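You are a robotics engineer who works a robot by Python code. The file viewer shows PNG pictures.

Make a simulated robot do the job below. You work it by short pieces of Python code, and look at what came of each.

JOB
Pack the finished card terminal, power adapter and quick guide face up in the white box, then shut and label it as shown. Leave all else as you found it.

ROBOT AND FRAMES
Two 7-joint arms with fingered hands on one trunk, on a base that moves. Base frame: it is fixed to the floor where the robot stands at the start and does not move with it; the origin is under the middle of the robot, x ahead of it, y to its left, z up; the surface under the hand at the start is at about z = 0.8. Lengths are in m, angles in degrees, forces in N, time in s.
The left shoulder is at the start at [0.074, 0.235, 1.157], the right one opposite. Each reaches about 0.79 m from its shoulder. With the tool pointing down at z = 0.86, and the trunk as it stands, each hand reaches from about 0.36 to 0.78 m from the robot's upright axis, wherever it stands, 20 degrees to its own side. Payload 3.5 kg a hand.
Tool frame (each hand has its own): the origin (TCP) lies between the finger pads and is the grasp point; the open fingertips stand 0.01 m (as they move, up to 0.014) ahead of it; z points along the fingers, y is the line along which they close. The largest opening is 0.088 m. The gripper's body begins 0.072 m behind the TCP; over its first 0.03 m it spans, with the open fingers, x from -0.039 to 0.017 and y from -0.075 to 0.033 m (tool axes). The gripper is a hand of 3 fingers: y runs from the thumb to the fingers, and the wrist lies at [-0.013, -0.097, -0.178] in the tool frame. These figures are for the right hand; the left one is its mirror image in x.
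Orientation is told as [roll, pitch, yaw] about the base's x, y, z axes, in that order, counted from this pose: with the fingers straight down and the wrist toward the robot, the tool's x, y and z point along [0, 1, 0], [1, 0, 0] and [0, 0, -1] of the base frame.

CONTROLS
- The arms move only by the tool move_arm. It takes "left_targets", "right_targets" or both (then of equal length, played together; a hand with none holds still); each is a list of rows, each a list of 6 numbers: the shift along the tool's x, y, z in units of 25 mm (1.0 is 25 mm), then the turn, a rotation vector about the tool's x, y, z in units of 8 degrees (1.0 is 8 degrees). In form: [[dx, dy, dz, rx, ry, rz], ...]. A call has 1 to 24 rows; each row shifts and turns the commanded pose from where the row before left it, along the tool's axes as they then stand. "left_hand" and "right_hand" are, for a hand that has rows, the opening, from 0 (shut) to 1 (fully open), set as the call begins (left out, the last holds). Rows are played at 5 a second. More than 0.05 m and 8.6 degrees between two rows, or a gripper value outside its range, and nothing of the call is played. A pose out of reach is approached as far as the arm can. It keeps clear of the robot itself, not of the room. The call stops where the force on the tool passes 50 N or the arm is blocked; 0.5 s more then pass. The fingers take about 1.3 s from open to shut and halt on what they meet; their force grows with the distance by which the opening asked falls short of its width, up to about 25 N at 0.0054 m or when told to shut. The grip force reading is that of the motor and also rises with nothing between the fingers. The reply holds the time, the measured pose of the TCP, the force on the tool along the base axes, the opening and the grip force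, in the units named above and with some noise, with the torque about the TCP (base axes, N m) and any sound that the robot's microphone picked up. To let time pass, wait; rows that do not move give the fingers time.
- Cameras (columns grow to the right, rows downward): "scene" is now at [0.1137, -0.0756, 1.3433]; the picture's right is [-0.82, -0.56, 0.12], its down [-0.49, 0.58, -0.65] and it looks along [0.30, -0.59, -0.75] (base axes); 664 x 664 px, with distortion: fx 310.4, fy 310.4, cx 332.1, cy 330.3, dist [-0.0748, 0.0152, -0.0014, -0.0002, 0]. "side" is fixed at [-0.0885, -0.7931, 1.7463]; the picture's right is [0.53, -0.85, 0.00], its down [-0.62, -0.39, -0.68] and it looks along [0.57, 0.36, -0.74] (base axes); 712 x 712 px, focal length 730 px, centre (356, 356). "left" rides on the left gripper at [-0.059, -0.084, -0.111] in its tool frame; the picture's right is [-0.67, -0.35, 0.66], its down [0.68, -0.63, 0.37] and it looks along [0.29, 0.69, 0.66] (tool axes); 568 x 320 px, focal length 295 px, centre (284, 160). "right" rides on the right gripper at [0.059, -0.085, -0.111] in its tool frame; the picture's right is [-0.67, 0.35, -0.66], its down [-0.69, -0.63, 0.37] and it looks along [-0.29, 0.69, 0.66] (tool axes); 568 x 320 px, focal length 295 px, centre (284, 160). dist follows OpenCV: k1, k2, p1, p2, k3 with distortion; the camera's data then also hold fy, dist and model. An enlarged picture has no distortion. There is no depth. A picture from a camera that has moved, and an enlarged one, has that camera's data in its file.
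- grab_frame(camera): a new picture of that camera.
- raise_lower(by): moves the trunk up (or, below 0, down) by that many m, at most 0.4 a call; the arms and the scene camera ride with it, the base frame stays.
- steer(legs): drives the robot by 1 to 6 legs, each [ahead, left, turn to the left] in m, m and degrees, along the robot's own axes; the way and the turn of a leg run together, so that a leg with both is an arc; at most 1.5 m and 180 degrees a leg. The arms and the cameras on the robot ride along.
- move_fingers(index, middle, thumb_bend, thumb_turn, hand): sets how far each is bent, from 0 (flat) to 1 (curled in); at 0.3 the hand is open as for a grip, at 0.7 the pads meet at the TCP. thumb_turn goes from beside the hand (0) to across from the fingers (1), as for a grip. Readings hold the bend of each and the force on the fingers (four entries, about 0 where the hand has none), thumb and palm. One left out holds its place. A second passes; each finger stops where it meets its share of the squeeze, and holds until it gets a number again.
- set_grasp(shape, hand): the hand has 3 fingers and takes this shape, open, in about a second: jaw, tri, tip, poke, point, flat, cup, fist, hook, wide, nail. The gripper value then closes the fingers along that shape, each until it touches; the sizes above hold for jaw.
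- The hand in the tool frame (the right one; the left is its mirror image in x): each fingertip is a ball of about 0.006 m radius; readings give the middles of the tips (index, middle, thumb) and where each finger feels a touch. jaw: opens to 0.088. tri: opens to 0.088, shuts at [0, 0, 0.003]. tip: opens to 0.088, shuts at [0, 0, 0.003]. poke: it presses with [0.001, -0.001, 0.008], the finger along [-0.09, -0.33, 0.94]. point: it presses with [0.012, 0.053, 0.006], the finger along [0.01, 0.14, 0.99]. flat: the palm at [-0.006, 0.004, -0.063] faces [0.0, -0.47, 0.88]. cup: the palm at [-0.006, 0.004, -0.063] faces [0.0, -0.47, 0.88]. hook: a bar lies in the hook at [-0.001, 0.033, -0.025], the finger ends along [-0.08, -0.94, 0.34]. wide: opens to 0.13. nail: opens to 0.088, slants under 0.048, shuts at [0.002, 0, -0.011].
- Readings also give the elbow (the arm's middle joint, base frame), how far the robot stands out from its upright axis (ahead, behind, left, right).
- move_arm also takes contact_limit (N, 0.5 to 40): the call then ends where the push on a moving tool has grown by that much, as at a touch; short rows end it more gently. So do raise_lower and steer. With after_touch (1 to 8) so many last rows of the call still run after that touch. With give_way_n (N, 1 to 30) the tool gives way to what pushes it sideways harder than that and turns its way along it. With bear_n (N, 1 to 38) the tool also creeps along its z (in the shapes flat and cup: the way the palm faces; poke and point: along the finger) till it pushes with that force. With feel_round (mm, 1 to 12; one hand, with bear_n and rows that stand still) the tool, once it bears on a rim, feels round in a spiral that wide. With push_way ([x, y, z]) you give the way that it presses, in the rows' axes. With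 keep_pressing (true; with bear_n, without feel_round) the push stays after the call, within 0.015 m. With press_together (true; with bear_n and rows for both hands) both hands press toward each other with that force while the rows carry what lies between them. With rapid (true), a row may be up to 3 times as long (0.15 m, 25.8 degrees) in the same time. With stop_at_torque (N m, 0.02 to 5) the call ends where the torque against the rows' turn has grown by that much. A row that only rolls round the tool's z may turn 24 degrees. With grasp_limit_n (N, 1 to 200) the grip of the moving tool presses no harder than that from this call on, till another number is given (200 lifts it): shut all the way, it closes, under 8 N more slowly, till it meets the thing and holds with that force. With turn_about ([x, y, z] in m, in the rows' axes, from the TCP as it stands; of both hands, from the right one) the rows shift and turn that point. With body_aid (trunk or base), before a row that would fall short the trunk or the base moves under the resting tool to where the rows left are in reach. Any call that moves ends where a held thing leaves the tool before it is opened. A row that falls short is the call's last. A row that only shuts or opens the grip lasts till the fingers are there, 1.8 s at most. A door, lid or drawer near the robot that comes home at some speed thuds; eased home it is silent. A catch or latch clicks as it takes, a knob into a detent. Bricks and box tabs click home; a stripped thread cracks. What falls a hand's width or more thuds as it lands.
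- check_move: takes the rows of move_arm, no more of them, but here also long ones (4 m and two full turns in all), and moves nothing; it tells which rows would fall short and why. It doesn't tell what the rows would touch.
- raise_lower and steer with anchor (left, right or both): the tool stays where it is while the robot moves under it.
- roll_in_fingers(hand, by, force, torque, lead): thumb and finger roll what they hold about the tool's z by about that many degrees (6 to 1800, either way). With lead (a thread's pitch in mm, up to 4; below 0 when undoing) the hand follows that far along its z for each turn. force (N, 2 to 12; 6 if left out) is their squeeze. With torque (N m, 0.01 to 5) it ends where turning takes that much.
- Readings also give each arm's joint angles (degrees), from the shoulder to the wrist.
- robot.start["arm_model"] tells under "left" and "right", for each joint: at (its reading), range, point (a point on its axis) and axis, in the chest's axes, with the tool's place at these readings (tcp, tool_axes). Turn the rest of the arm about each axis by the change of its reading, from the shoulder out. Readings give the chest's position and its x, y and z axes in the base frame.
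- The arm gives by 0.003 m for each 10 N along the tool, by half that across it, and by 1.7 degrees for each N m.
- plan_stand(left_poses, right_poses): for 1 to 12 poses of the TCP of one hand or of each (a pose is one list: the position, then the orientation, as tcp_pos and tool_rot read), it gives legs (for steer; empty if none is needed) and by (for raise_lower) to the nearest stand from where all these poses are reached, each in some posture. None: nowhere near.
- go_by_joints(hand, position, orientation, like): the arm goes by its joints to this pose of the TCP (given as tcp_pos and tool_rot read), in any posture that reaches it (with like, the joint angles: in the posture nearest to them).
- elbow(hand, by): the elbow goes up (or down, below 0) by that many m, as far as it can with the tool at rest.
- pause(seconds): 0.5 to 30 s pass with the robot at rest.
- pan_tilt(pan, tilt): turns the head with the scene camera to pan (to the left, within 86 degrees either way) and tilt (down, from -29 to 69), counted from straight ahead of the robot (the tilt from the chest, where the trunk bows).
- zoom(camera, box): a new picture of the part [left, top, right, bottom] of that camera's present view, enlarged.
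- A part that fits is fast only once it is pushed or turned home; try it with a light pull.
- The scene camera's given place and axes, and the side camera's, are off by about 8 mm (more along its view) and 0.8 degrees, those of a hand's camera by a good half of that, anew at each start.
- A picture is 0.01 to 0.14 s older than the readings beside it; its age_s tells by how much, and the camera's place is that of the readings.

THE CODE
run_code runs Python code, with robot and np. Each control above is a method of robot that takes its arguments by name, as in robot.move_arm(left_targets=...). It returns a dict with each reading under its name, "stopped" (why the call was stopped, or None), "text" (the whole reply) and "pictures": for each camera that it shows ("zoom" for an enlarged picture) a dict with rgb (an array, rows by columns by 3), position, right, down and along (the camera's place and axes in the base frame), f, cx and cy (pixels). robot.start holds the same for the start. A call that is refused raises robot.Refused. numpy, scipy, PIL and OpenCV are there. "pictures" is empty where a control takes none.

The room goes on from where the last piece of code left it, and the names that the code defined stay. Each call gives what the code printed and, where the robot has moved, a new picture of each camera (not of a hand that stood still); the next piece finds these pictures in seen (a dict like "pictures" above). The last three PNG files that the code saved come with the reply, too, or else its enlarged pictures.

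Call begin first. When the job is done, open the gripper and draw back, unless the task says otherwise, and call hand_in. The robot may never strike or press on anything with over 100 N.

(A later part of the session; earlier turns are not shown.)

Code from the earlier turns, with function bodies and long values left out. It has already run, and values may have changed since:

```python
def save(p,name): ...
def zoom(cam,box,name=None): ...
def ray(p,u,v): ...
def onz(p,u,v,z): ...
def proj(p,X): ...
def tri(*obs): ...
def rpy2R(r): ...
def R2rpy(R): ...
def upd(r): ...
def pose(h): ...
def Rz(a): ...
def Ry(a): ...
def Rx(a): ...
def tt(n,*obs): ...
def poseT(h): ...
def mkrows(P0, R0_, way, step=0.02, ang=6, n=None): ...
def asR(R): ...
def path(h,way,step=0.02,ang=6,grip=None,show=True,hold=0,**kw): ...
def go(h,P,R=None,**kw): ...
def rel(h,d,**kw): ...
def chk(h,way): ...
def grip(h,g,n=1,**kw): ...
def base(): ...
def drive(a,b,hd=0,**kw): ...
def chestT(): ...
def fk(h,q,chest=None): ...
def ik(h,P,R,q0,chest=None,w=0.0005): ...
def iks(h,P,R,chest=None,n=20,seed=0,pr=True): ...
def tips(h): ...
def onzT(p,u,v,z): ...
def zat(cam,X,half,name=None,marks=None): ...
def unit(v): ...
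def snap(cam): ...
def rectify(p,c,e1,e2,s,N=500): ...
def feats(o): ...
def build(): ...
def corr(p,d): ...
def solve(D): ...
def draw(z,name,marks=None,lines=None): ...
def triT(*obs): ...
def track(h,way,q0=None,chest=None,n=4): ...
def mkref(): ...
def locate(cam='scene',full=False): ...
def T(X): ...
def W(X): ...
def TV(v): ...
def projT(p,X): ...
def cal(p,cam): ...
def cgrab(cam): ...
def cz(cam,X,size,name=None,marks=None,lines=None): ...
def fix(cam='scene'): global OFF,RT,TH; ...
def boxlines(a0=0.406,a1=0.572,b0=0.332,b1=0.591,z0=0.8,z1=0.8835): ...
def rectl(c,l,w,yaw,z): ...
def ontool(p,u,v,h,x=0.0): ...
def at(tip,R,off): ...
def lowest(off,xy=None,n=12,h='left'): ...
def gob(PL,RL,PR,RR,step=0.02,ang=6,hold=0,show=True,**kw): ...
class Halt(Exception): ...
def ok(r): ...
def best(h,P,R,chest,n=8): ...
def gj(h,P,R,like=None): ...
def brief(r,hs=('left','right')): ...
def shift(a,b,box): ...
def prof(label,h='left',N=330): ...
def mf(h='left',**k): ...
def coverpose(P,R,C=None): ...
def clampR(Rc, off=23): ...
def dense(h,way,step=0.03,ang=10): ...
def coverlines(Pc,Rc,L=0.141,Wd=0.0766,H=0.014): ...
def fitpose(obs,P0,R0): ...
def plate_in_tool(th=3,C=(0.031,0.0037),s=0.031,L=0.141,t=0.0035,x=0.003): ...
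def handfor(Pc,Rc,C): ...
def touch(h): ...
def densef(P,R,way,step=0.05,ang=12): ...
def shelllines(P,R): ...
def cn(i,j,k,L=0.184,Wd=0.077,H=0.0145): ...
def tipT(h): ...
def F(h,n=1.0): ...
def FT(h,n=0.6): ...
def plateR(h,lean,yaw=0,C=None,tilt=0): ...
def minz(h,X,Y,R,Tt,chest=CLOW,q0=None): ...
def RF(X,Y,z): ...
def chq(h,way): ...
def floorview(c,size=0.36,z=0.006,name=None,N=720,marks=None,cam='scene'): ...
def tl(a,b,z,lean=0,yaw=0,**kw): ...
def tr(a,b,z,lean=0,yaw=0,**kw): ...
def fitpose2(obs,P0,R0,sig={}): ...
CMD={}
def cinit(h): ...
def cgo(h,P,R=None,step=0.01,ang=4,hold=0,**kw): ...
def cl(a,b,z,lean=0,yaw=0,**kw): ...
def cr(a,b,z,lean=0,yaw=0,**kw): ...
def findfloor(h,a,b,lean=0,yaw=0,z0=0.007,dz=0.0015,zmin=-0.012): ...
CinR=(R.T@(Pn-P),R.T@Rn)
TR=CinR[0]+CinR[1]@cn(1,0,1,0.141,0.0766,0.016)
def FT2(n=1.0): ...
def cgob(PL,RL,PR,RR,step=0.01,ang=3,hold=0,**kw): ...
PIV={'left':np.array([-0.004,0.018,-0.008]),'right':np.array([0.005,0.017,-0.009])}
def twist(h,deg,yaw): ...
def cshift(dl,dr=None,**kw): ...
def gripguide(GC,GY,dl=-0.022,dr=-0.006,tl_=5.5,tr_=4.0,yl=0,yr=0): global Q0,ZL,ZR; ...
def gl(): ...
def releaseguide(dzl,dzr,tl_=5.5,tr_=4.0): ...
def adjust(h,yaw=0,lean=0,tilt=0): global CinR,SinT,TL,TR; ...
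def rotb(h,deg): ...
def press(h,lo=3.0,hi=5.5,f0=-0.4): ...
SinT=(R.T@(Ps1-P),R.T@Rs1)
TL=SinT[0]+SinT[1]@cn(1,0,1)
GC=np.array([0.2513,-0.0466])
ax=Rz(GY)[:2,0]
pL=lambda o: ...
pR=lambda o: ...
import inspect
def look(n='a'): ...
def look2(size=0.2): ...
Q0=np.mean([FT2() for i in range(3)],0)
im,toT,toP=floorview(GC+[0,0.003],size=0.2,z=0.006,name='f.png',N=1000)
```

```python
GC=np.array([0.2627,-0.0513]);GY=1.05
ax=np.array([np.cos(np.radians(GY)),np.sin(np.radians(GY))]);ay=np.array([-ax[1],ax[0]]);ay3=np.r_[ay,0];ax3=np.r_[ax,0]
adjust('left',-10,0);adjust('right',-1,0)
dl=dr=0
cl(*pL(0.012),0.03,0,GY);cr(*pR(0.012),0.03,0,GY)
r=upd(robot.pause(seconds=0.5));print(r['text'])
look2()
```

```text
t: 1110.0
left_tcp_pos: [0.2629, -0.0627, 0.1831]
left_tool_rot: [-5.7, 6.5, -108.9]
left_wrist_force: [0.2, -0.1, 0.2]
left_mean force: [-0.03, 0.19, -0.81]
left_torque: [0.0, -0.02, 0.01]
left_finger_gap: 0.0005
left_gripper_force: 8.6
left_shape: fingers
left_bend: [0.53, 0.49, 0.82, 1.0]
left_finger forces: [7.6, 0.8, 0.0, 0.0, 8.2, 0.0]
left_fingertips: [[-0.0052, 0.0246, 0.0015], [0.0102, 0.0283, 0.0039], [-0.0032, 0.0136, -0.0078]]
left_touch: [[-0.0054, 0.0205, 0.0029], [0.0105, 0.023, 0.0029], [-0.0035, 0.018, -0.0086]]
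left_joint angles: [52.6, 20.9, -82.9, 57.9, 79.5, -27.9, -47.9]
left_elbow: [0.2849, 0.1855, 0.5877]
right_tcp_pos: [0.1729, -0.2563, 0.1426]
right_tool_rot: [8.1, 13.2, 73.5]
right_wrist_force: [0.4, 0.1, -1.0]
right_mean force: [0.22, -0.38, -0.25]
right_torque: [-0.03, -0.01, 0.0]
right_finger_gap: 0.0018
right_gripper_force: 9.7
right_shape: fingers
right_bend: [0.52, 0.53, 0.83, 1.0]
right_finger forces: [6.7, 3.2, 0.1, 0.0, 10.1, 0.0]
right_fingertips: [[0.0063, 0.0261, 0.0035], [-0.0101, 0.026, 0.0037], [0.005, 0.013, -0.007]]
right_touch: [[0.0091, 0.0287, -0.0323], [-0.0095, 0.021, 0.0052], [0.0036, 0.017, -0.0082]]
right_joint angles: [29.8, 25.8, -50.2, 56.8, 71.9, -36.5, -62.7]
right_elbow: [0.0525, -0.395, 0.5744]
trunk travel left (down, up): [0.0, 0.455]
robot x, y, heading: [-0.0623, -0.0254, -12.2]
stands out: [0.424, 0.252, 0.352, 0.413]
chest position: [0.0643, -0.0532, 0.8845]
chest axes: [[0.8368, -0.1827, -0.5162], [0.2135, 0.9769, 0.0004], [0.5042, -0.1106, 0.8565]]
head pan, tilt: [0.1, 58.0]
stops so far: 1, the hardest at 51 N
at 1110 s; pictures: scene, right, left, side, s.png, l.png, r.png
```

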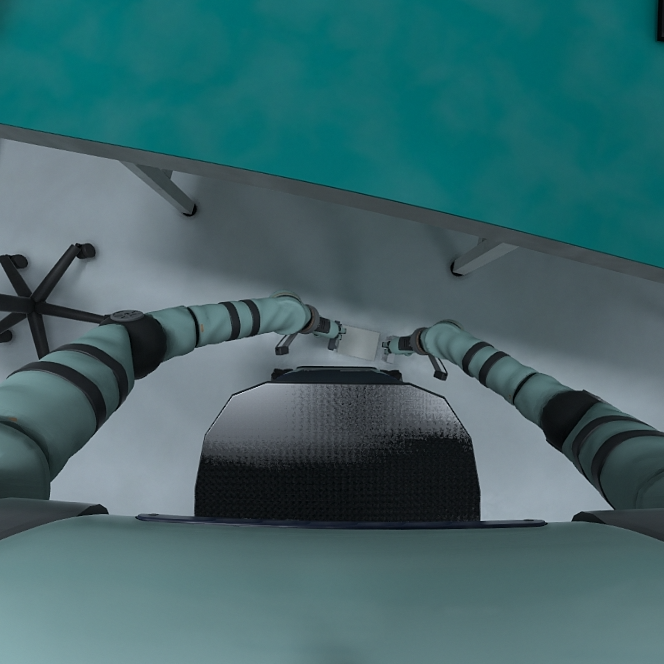

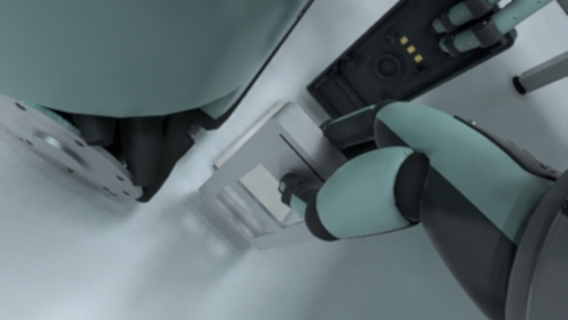

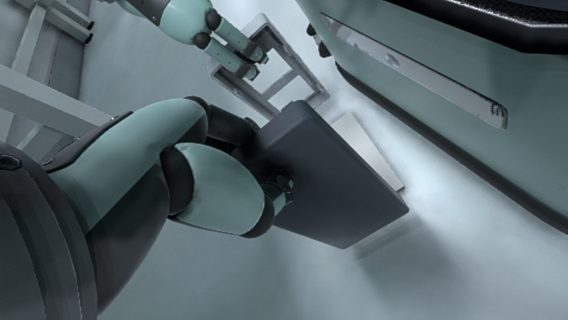

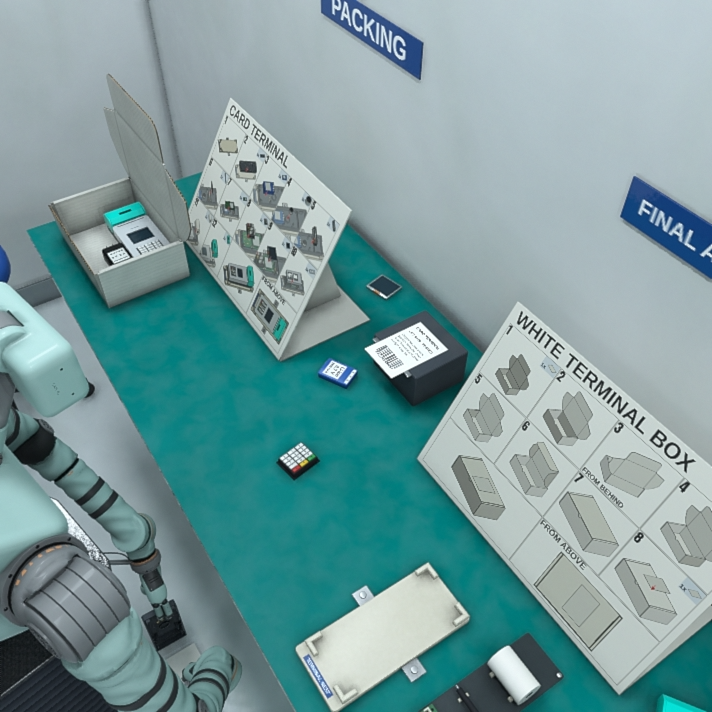

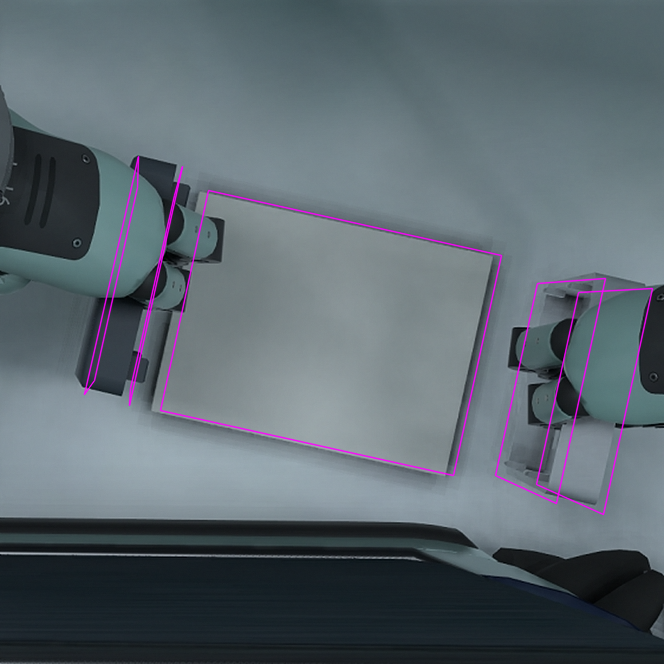

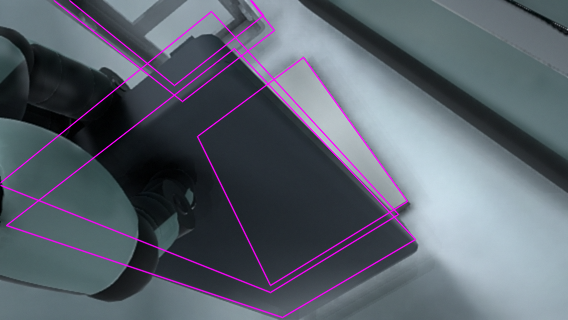

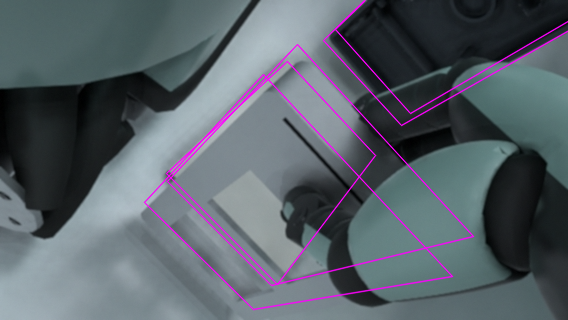

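```python
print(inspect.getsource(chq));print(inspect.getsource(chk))
def toRob(X):
    b=base();h=np.radians(b[2]);d=np.array(X[:2])-np.array(b[:2]);return np.array([d[0]*np.cos(h)+d[1]*np.sin(h),-d[0]*np.sin(h)+d[1]*np.cos(h),X[2]])
CAM={'left':np.array([-0.059,-0.084,-0.111]),'right':np.array([0.059,-0.085,-0.111])}
def hp(h,p,z,lean,yaw):
    R=plateR(h,lean,yaw,SinT if h=='left' else CinR);return at(np.r_[p,z],R,TL if h=='left' else TR),R
for lean in (0,-15,-25,-35):
    P,R=hp('left',pL(0.0),0.003+0.0145*np.sin(np.radians(-lean)),lean,GY)
    print('L',lean,P,toRob(P+R@CAM['left']),chq('left',[(P,R)]))
for th in (0,20,45,70,90,110):
    t=np.radians(th);p=pL(0)-ay*0.12*np.cos(t)-ax*0.0
    P,R=hp('right',p,0.002+0.12*np.sin(t),0,GY)
    print('R',th,P,toRob(P+R@CAM['right']),chq('right',[(P,R)]))
```

```text
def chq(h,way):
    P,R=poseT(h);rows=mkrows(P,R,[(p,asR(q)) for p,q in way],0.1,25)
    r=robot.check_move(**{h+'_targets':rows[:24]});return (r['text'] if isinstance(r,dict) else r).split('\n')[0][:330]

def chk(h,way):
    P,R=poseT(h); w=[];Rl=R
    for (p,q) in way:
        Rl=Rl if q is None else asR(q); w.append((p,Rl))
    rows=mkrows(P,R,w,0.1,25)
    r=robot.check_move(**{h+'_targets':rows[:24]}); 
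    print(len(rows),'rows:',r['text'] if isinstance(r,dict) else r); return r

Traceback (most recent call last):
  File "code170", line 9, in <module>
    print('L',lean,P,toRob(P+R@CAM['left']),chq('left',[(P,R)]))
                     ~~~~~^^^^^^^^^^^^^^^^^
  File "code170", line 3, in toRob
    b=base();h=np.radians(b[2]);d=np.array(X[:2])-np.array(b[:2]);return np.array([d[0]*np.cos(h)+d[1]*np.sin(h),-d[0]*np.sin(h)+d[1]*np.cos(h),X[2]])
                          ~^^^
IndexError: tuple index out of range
at 1110 s; pictures: none, as the robot has not moved
```

```python
print(base())
def toRob(X):
    b,hd=base();h=np.radians(hd);d=np.array(X[:2])-np.array(b[:2]);return np.array([d[0]*np.cos(h)+d[1]*np.sin(h),-d[0]*np.sin(h)+d[1]*np.cos(h),X[2]])
for lean in (0,-15,-25,-35):
    P,R=hp('left',pL(0.0),0.003+0.0145*np.sin(np.radians(-lean)),lean,GY)
    print('L',lean,P,toRob(P+R@CAM['left']),chq('left',[(P,R)]))
for th in (0,20,45,70,90,110):
    t=np.radians(th);p=pL(0)-ay*0.12*np.cos(t)-ax*0.0
    P,R=hp('right',p,0.002+0.12*np.sin(t),0,GY)
    print('R',th,P,toRob(P+R@CAM['right']),chq('right',[(P,R)]))
```

```text
(array([-0.047 , -0.0494]), np.float64(13.007597238322866))
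L 0 [0.2627 0.0428 0.1542] [0.2829 0.0958 0.2789] every row is in reach
L -15 [0.262  0.0808 0.1439] [0.297  0.1623 0.2474] left hand would fall short: row 1 (row 1: the arm is stretched; short by 0.006 m and 2.0 degrees; no clear posture reaches the last pose from here; with body_aid the robot looks for a place from which the rows are in reach)
L -25 [0.2616 0.1035 0.1317] [0.3051 0.2007 0.217 ] left hand would fall short: row 2 (row 2: the arm is stretched; short by 0.029 m and 10.0 degrees; no clear posture reaches the last pose from here; with body_aid the robot looks for a place from which the rows are in reach)
L -35 [0.2612 0.1233 0.1156] [0.3119 0.233  0.18  ] left hand would fall short: row 1, 2 (row 1: the arm is stretched; short by 0.005 m and 2.0 degrees; no clear posture reaches the last pose from here; with body_aid the robot looks for a place from which the rows are in reach)
R 0 [ 0.2664 -0.1453  0.114 ] [ 0.2371 -0.2165  0.2485] every row is in reach
R 20 [ 0.2663 -0.1381  0.155 ] [ 0.2386 -0.2094  0.2896] every row is in reach
R 45 [ 0.2658 -0.1102  0.1989] [ 0.2444 -0.1821  0.3334] every row is in reach
R 70 [ 0.265  -0.0664  0.2268] [ 0.2534 -0.1393  0.3613] every row is in reach
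R 90 [ 0.2642 -0.0254  0.234 ] [ 0.2619 -0.0991  0.3685] every row is in reach
R 110 [0.2635 0.0157 0.2268] [ 0.2704 -0.059   0.3613] every row is in reach
at 1110 s; pictures: scene, side
```

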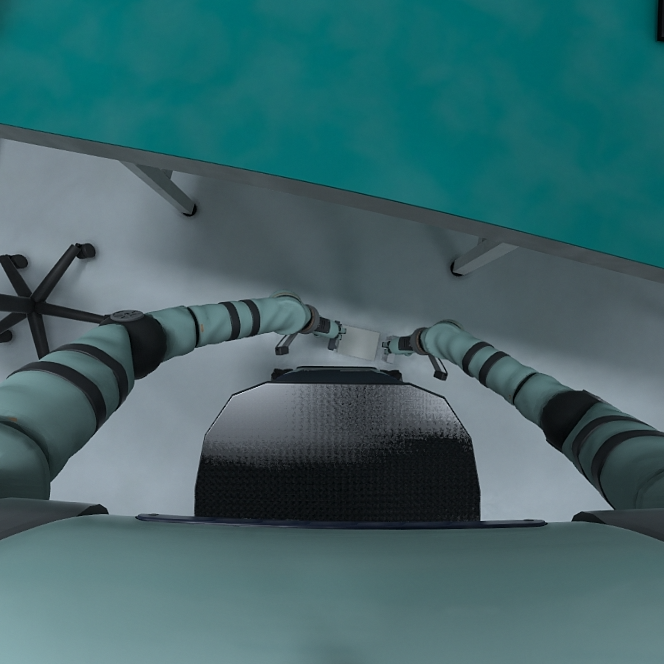

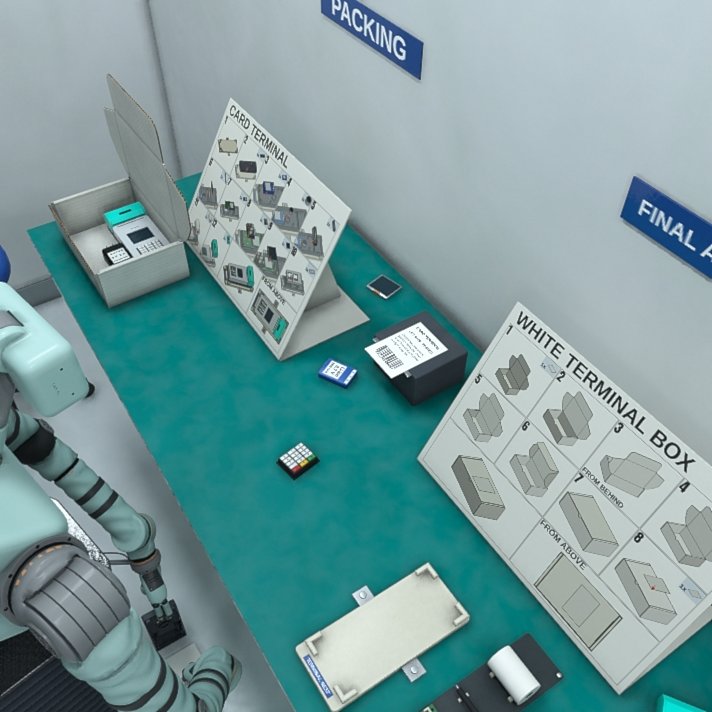

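```python
dl=dr=-0.008
P,R=hp('left',pL(0.023),0.042,-20,GY);print(chq('left',[(P,R)]))
zL=findfloor('left',*pL(0.008),0,GY,z0=0.007,dz=0.001)
cl(*pL(0.008),zL+0.001,0,GY)
zR=findfloor('right',*pR(0.008),0,GY,z0=0.007,dz=0.001)
cr(*pR(0.008),zR+0.001,0,GY)
print(zL,zR)
Q0=np.mean([FT2() for i in range(3)],0);print(Q0.round(3))
im,toT,toP=floorview(GC+[0,0.003],size=0.2,z=0.003,name='f.png',N=1000)
```

```text
every row is in reach
0.007 [0.2512 0.0184 0.0079] [1.11 0.47 0.5 ] 8.2
0.006 [0.2515 0.0177 0.007 ] [-0.15  0.09 -0.8 ] 8.2
0.005 [0.2519 0.0188 0.005 ] [ 0.61  0.34 -0.6 ] 8.1
0.004 [0.2521 0.0176 0.0039] [0.61 0.34 1.3 ] 8.7
0.003 [0.252  0.017  0.0036] [-0.85  0.87  3.4 ] 9.4
0.007 [ 0.2546 -0.12    0.0083] [ 0.45 -0.01  0.  ] 10.0
0.006 [ 0.254  -0.1203  0.0059] [-0.51 -0.79  0.  ] 10.0
0.005 [ 0.2541 -0.1206  0.0042] [-0.46 -0.66  0.2 ] 10.0
0.004 [ 0.253  -0.1208  0.0043] [ 0.37  0.39 -0.2 ] 10.0
0.003 [ 0.2538 -0.1212  0.003 ] [-0.4   0.14  0.3 ] 10.0
0.002 [ 0.2538 -0.1212  0.003 ] [-1.37  0.57  1.8 ] 10.0
0.004133333333333333 0.0026
[[-0.433 -0.02   0.233 -0.005 -0.006 -0.017  8.7  ]
 [ 0.243  0.188 -0.733 -0.009  0.003 -0.003 10.   ]]
at 1131 s; pictures: scene, right, left, side, f.png
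```

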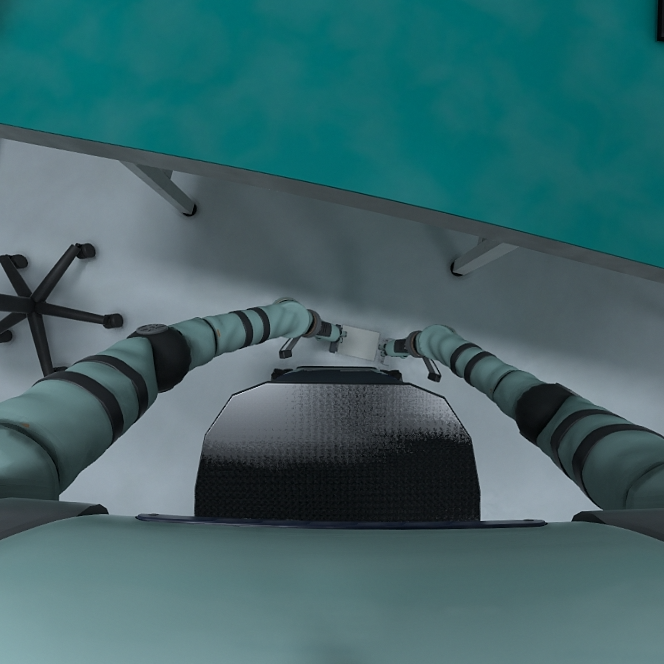

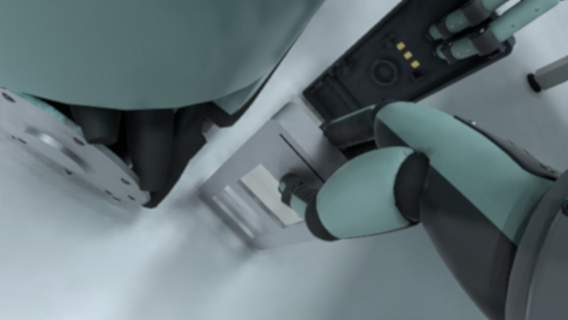

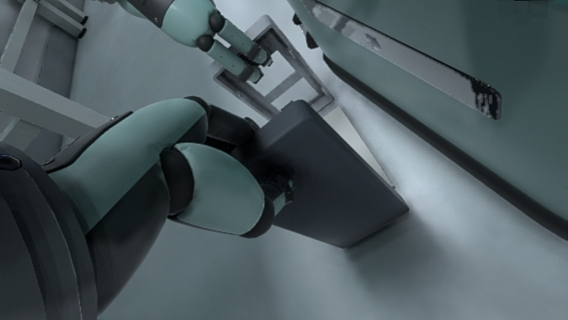

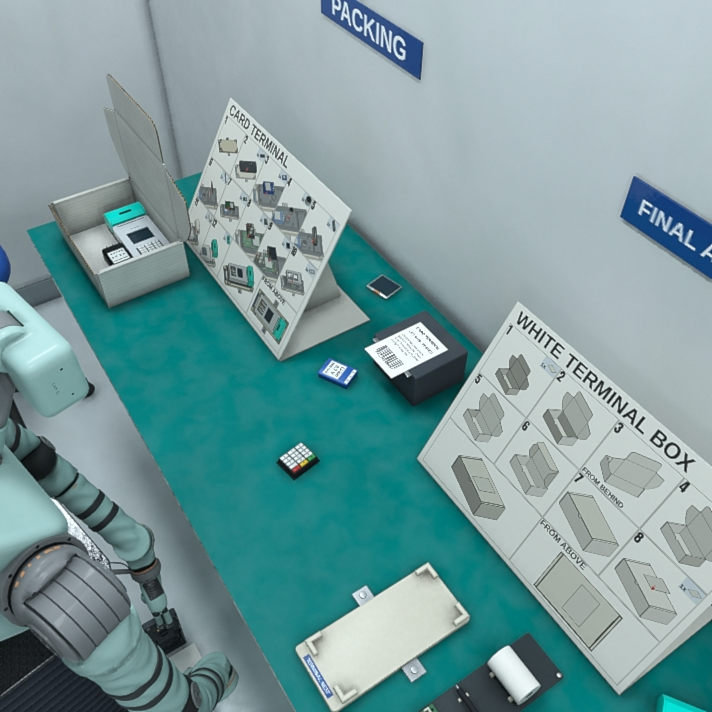

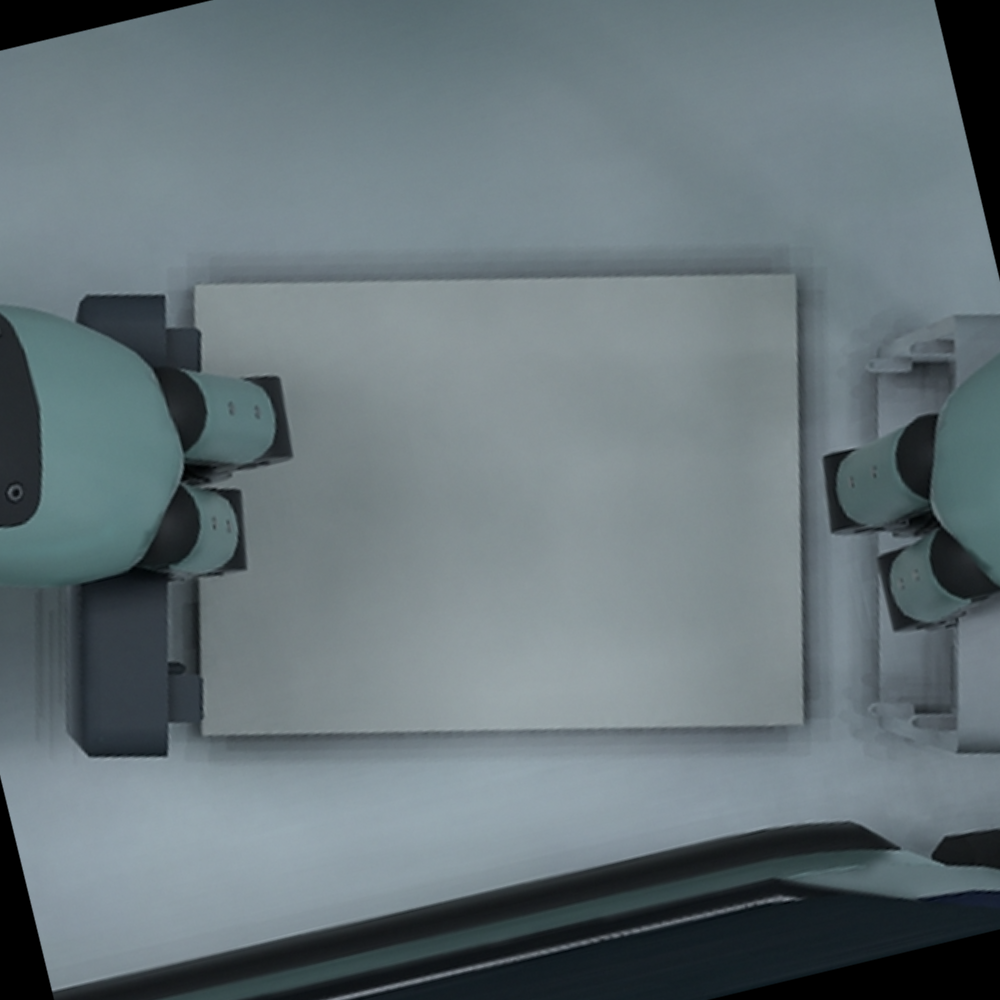

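```python
ok(cgob(*twist('left',1.5,GY),*twist('right',3,GY),ang=1))
ok(cshift(-ay3*0.007+[0,0,-0.0003],ay3*0.009+[0,0,-0.0005],step=0.002))
print((FT2()-Q0).round(2))
for i in range(5):
    ok(cgob(*twist('left',1.2,GY),*twist('right',1.2,GY),ang=1))
    q=FT2()-Q0;print(q.round(2))
    if q[1,3]<-0.15: break
im,toT,toP=floorview(GC+[0,0.003],size=0.2,z=0.003,name='f.png',N=1000)
cz('left',np.r_[pL(0)-ax*0.04,0.01],0.06,'l.png');cz('right',np.r_[pR(0)-ax*0.0,0.01],0.12,'r.png');0
```

```text
[[-0.2  -0.28 -1.23  0.02  0.05  0.02  0.  ]
 [-0.16 -0.37 -0.07 -0.01  0.03 -0.03  0.  ]]
[[ 0.85  0.77  0.17  0.06  0.01  0.02  0.2 ]
 [-0.7  -0.4   0.23 -0.   -0.03  0.    0.2 ]]
[[ 0.92 -0.08 -0.63  0.07  0.04  0.06  1.2 ]
 [-0.84 -0.8   1.43 -0.04 -0.    0.01  1.1 ]]
[[ 0.01  1.15 -0.53  0.15  0.01  0.02  2.5 ]
 [-0.02 -2.07 -0.17 -0.14  0.01  0.    1.7 ]]
[[ 0.59  1.09 -0.53  0.18  0.03  0.03  3.1 ]
 [-0.99 -1.42 -0.57 -0.14 -0.04 -0.01  1.9 ]]
[[-0.07  1.55 -1.33  0.25  0.01  0.02  3.7 ]
 [ 0.13 -1.45  0.33 -0.2   0.06 -0.02  2.3 ]]
at 1144 s; pictures: scene, right, left, side, f.png, l.png, r.png
```

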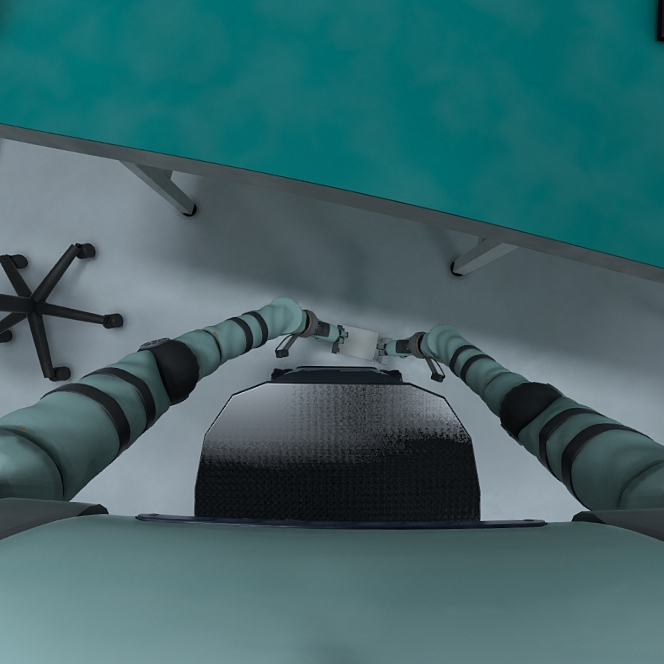

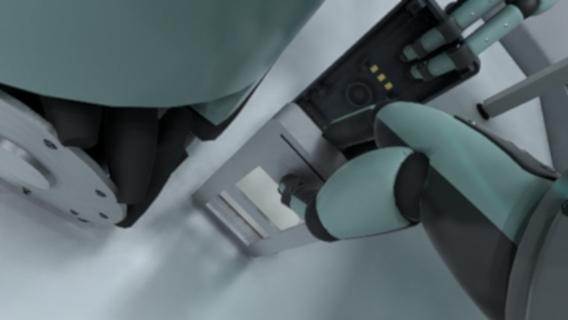

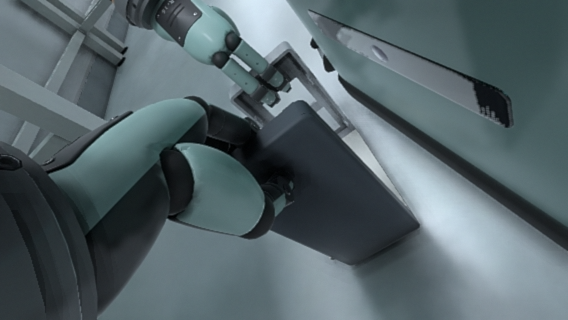

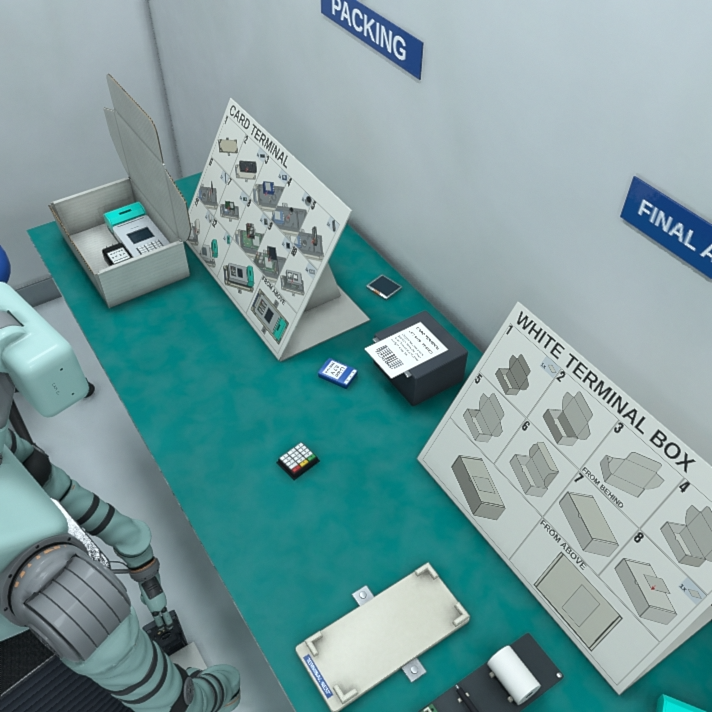

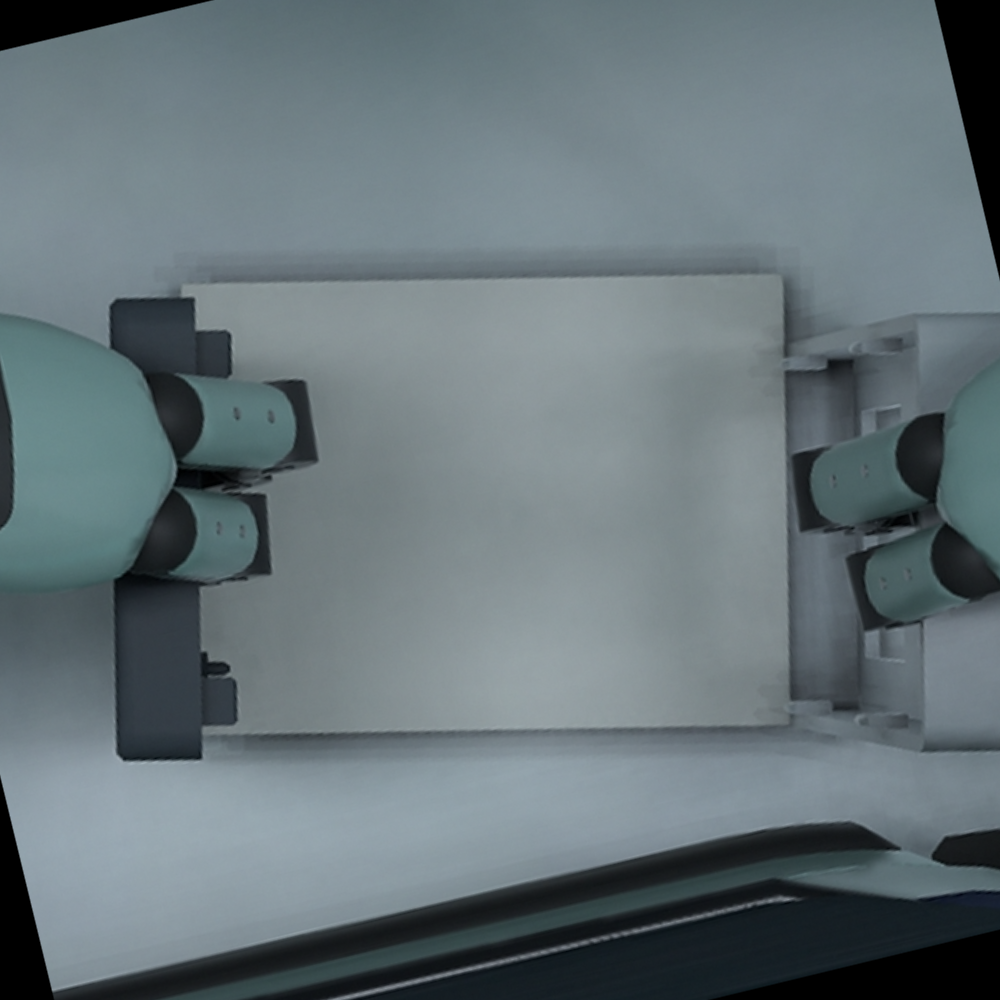

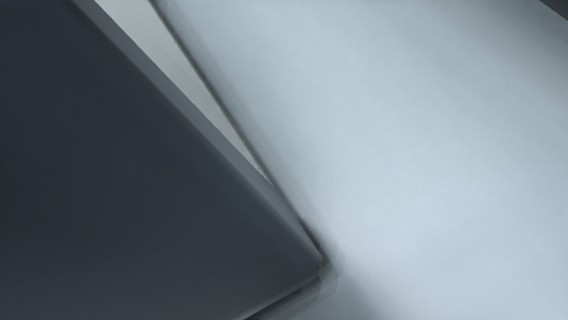

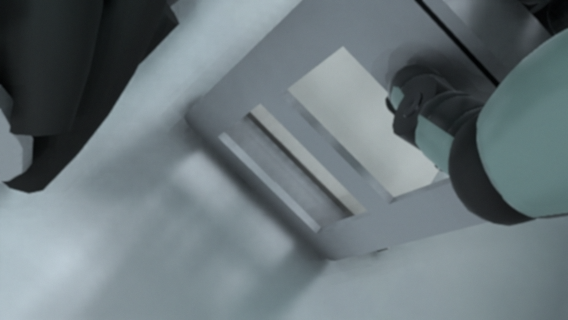

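```python
for i in range(6):
    q=FT2()-Q0;print(q.round(2))
    dL=-0.0005 if q[0,2]<1.5 else 0;dR=-0.0005 if q[1,2]<1.5 else 0
    if dL==0 and dR==0: break
    ok(cshift(np.array([0,0,dL]),np.array([0,0,dR])))
PA,RA=CMD['right'];PA=PA.copy()
def arcP(th,extra=0,dz=0):
    t=np.radians(th);return PA+ay3*(0.12*(1-np.cos(t))+extra)+np.array([0,0,0.12*np.sin(t)+dz])
def cpath(h,way,**kw):
    P0,R0=CMD[h];rows=[]
    for (P,R) in way:
        rows+=mkrows(P0,R0,[(P,R)],n=1);P0,R0=P,R
    for i in range(0,len(rows),24):
        r=upd(robot.move_arm(**{h+'_targets':rows[i:i+24]},**kw))
        if r['stopped']: cinit(h);return r
    CMD[h]=(np.array(P0,float),R0);return r
ok(cpath('right',[(arcP(t),RA) for t in np.r_[0.5,1,2,3,4.5,np.arange(6,40.1,2)]]))
print((FT2()-Q0).round(2))
im,toT,toP=floorview(GC+[0,0.003],size=0.24,z=0.003,name='f.png',N=1000)
cz('left',np.r_[GC,0.05],0.2,'l.png');cz('right',np.r_[GC,0.05],0.2,'r.png');0
```

```text
[[ 0.62  2.21 -1.23  0.26  0.05  0.04  3.7 ]
 [ 0.4  -1.32 -0.87 -0.17 -0.01 -0.03  2.4 ]]
[[ 0.42  1.45 -0.53  0.21  0.01  0.05  3.7 ]
 [-0.6  -2.01  0.73 -0.14 -0.02 -0.06  2.7 ]]
[[ 0.65  1.45  1.97  0.23 -0.02  0.02  4.  ]
 [-0.77 -1.65  0.13 -0.15 -0.02  0.01  2.6 ]]
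[[-0.59  2.19  0.37  0.19  0.01  0.03  4.  ]
 [-1.94 -1.98  3.23 -0.11  0.02  0.01  2.3 ]]
[[ 0.42  1.45  2.07  0.21  0.    0.05  4.3 ]
 [-0.59 -1.79  1.83 -0.1   0.04  0.05  2.2 ]]
[[-0.35  0.98  2.17  0.21 -0.02  0.01  4.2 ]
 [-0.19 -1.71  1.83 -0.2  -0.01 -0.01  2.6 ]]
at 1157 s; pictures: scene, right, side, f.png, l.png, r.png
```

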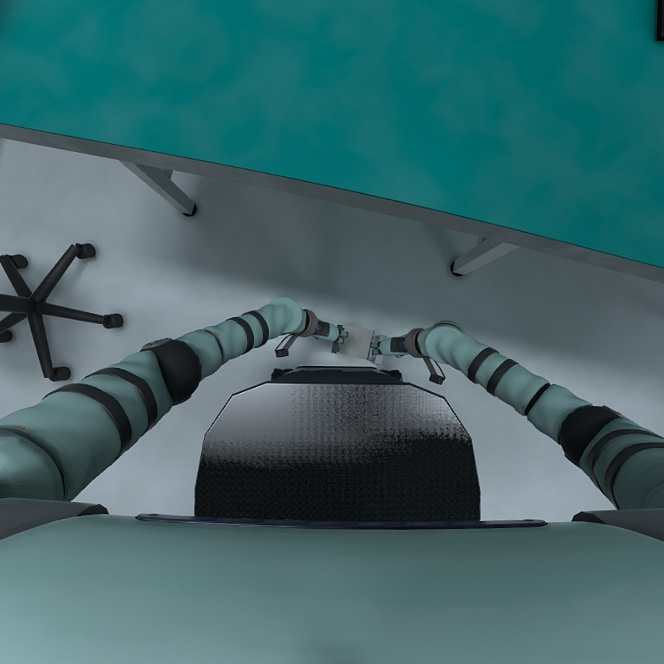

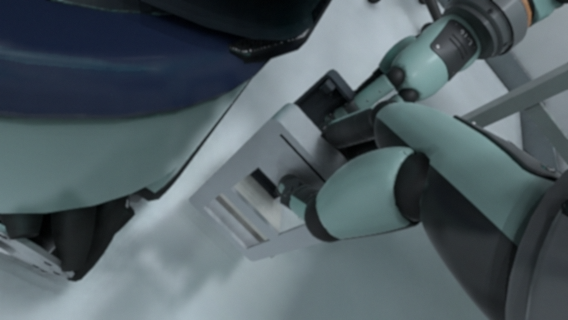

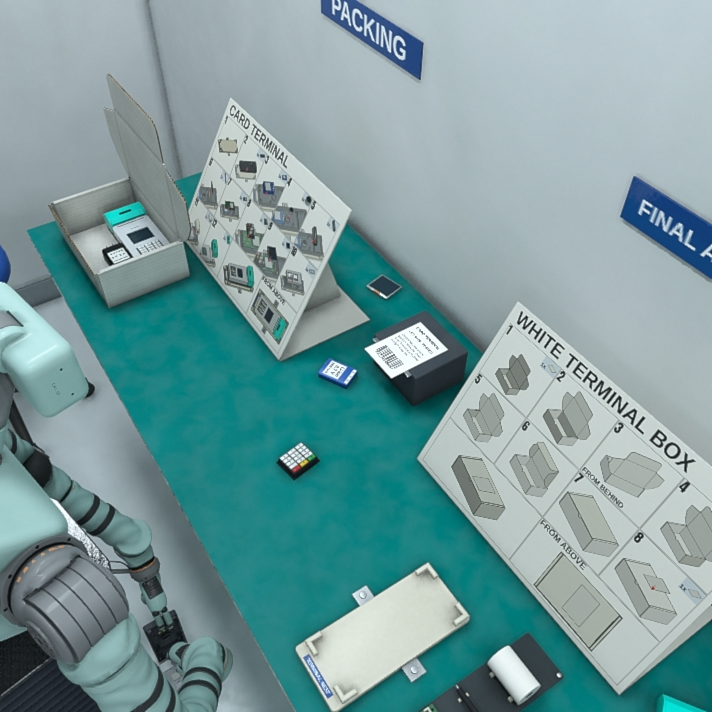

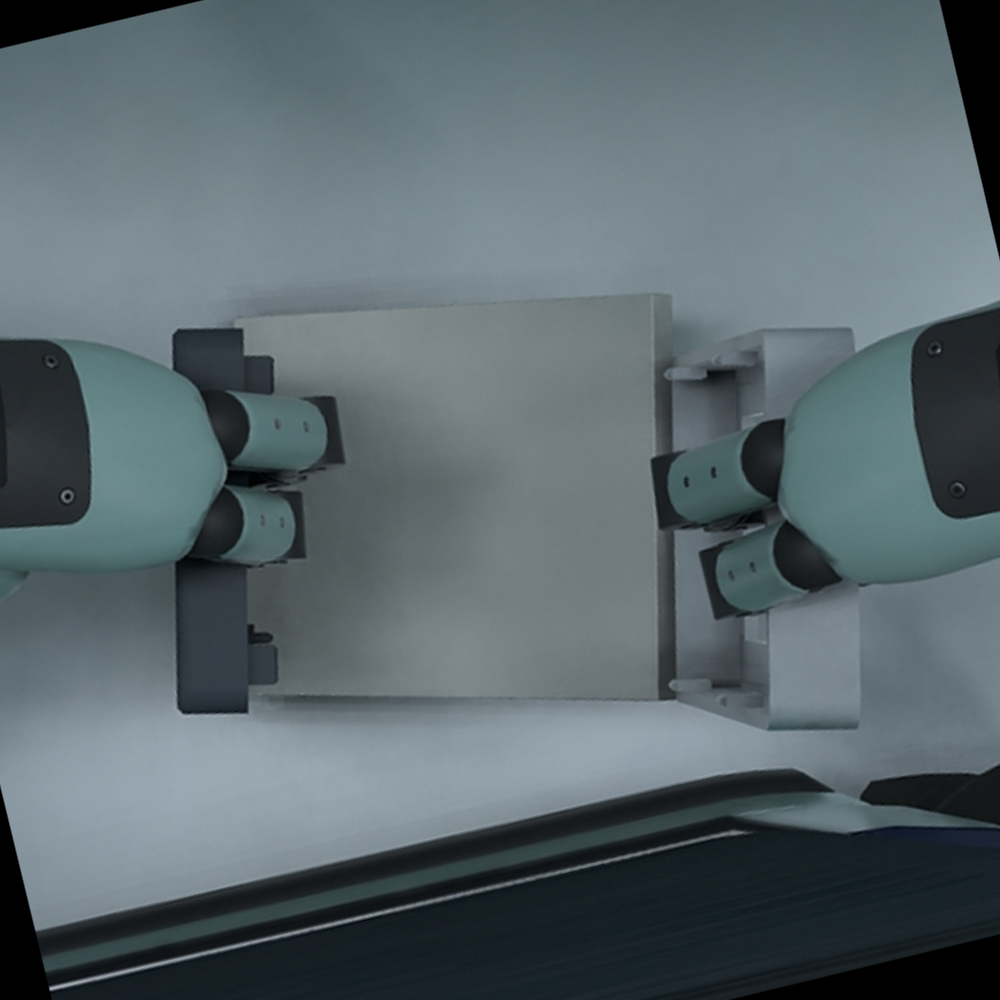

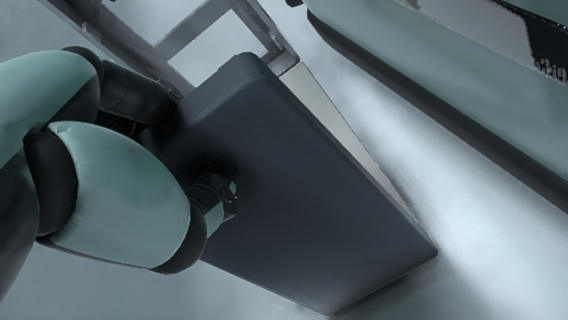

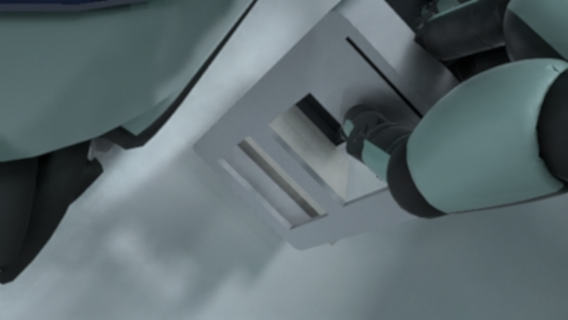

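```python
ok(cpath('right',[(arcP(t,-0.003*(t-40)/20),RA) for t in np.arange(42,60.1,2)]))
print((FT2()-Q0).round(2))
im,toT,toP=floorview(GC+[0,0.02],size=0.24,z=0.003,name='f.png',N=1000)
cz('left',np.r_[GC,0.09],0.14,'l.png');cz('right',np.r_[GC,0.09],0.14,'r.png');0
```

```text
[[-0.9   2.15  2.47  0.15  0.02  0.04  4.2 ]
 [-0.07 -2.21  3.73 -0.11 -0.   -0.03  2.2 ]]
at 1160 s; pictures: scene, right, side, f.png, l.png, r.png
```

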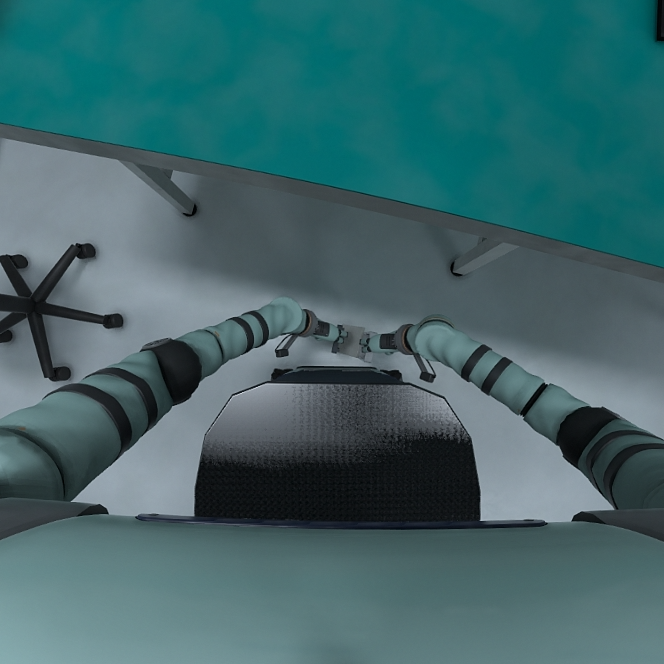

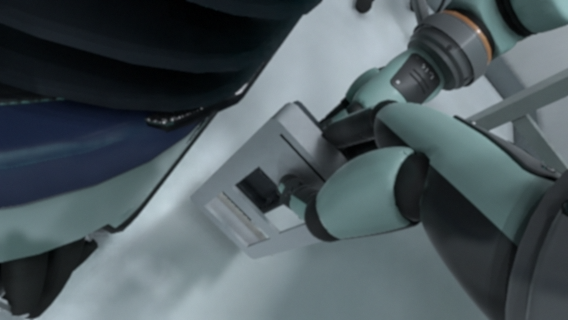

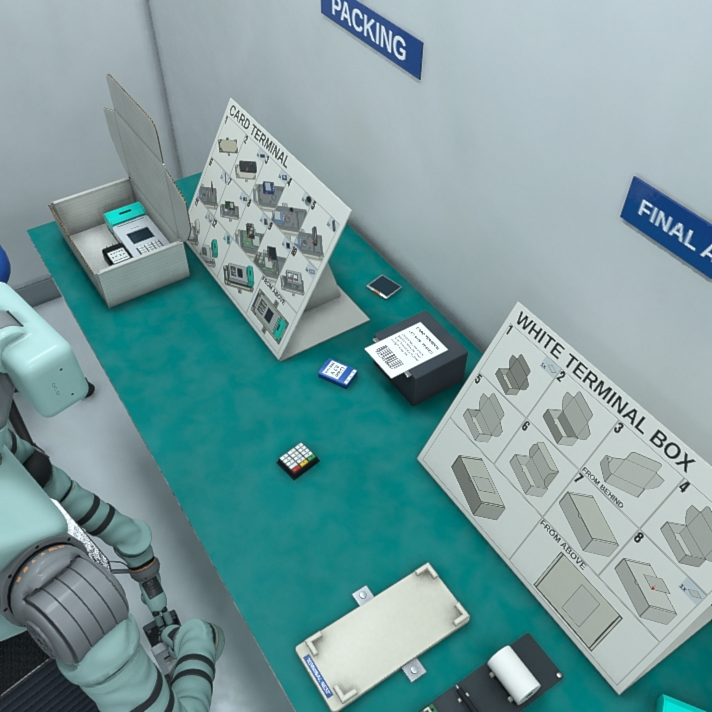

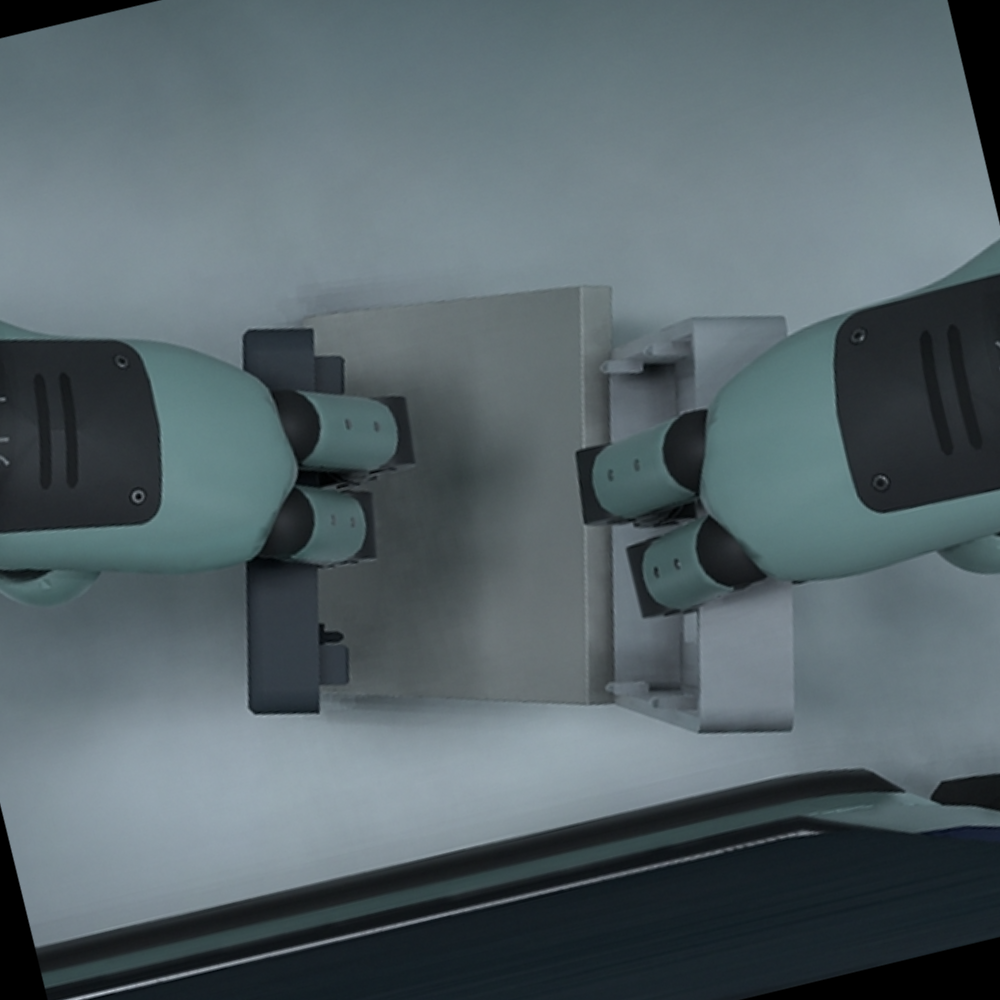

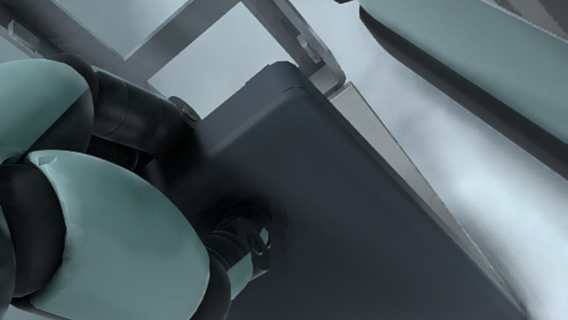

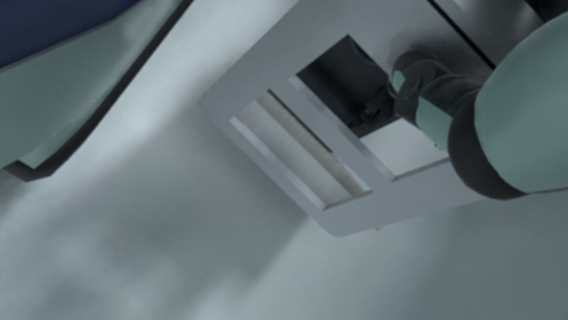

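```python
ok(cpath('right',[(arcP(t,-0.003-0.002*(t-60)/8),RA) for t in np.arange(62,68.1,2)]))
print((FT2()-Q0).round(2))
ok(cgo('left',CMD['left'][0]+[0,0,0.0012]))
ok(cgo('left',*twist('left',-6,GY),ang=1))
print((FT2()-Q0).round(2),tipT('left'))
im,toT,toP=floorview(GC+[0,0.02],size=0.24,z=0.003,name='f.png',N=1000)
cz('left',np.r_[pL(0),0.02],0.14,'l.png');0
```

```text
[[ 0.11  1.64  1.07  0.18 -0.02  0.04  4.  ]
 [-0.04 -0.86  2.33 -0.04 -0.01  0.02  0.6 ]]
[[ 1.1   0.   -0.33  0.01 -0.01  0.03 -0.4 ]
 [-1.66 -1.63  2.63  0.01 -0.01  0.01  0.5 ]] [0.2524 0.0053 0.0058]
at 1165 s; pictures: scene, right, left, side, f.png, l.png
```

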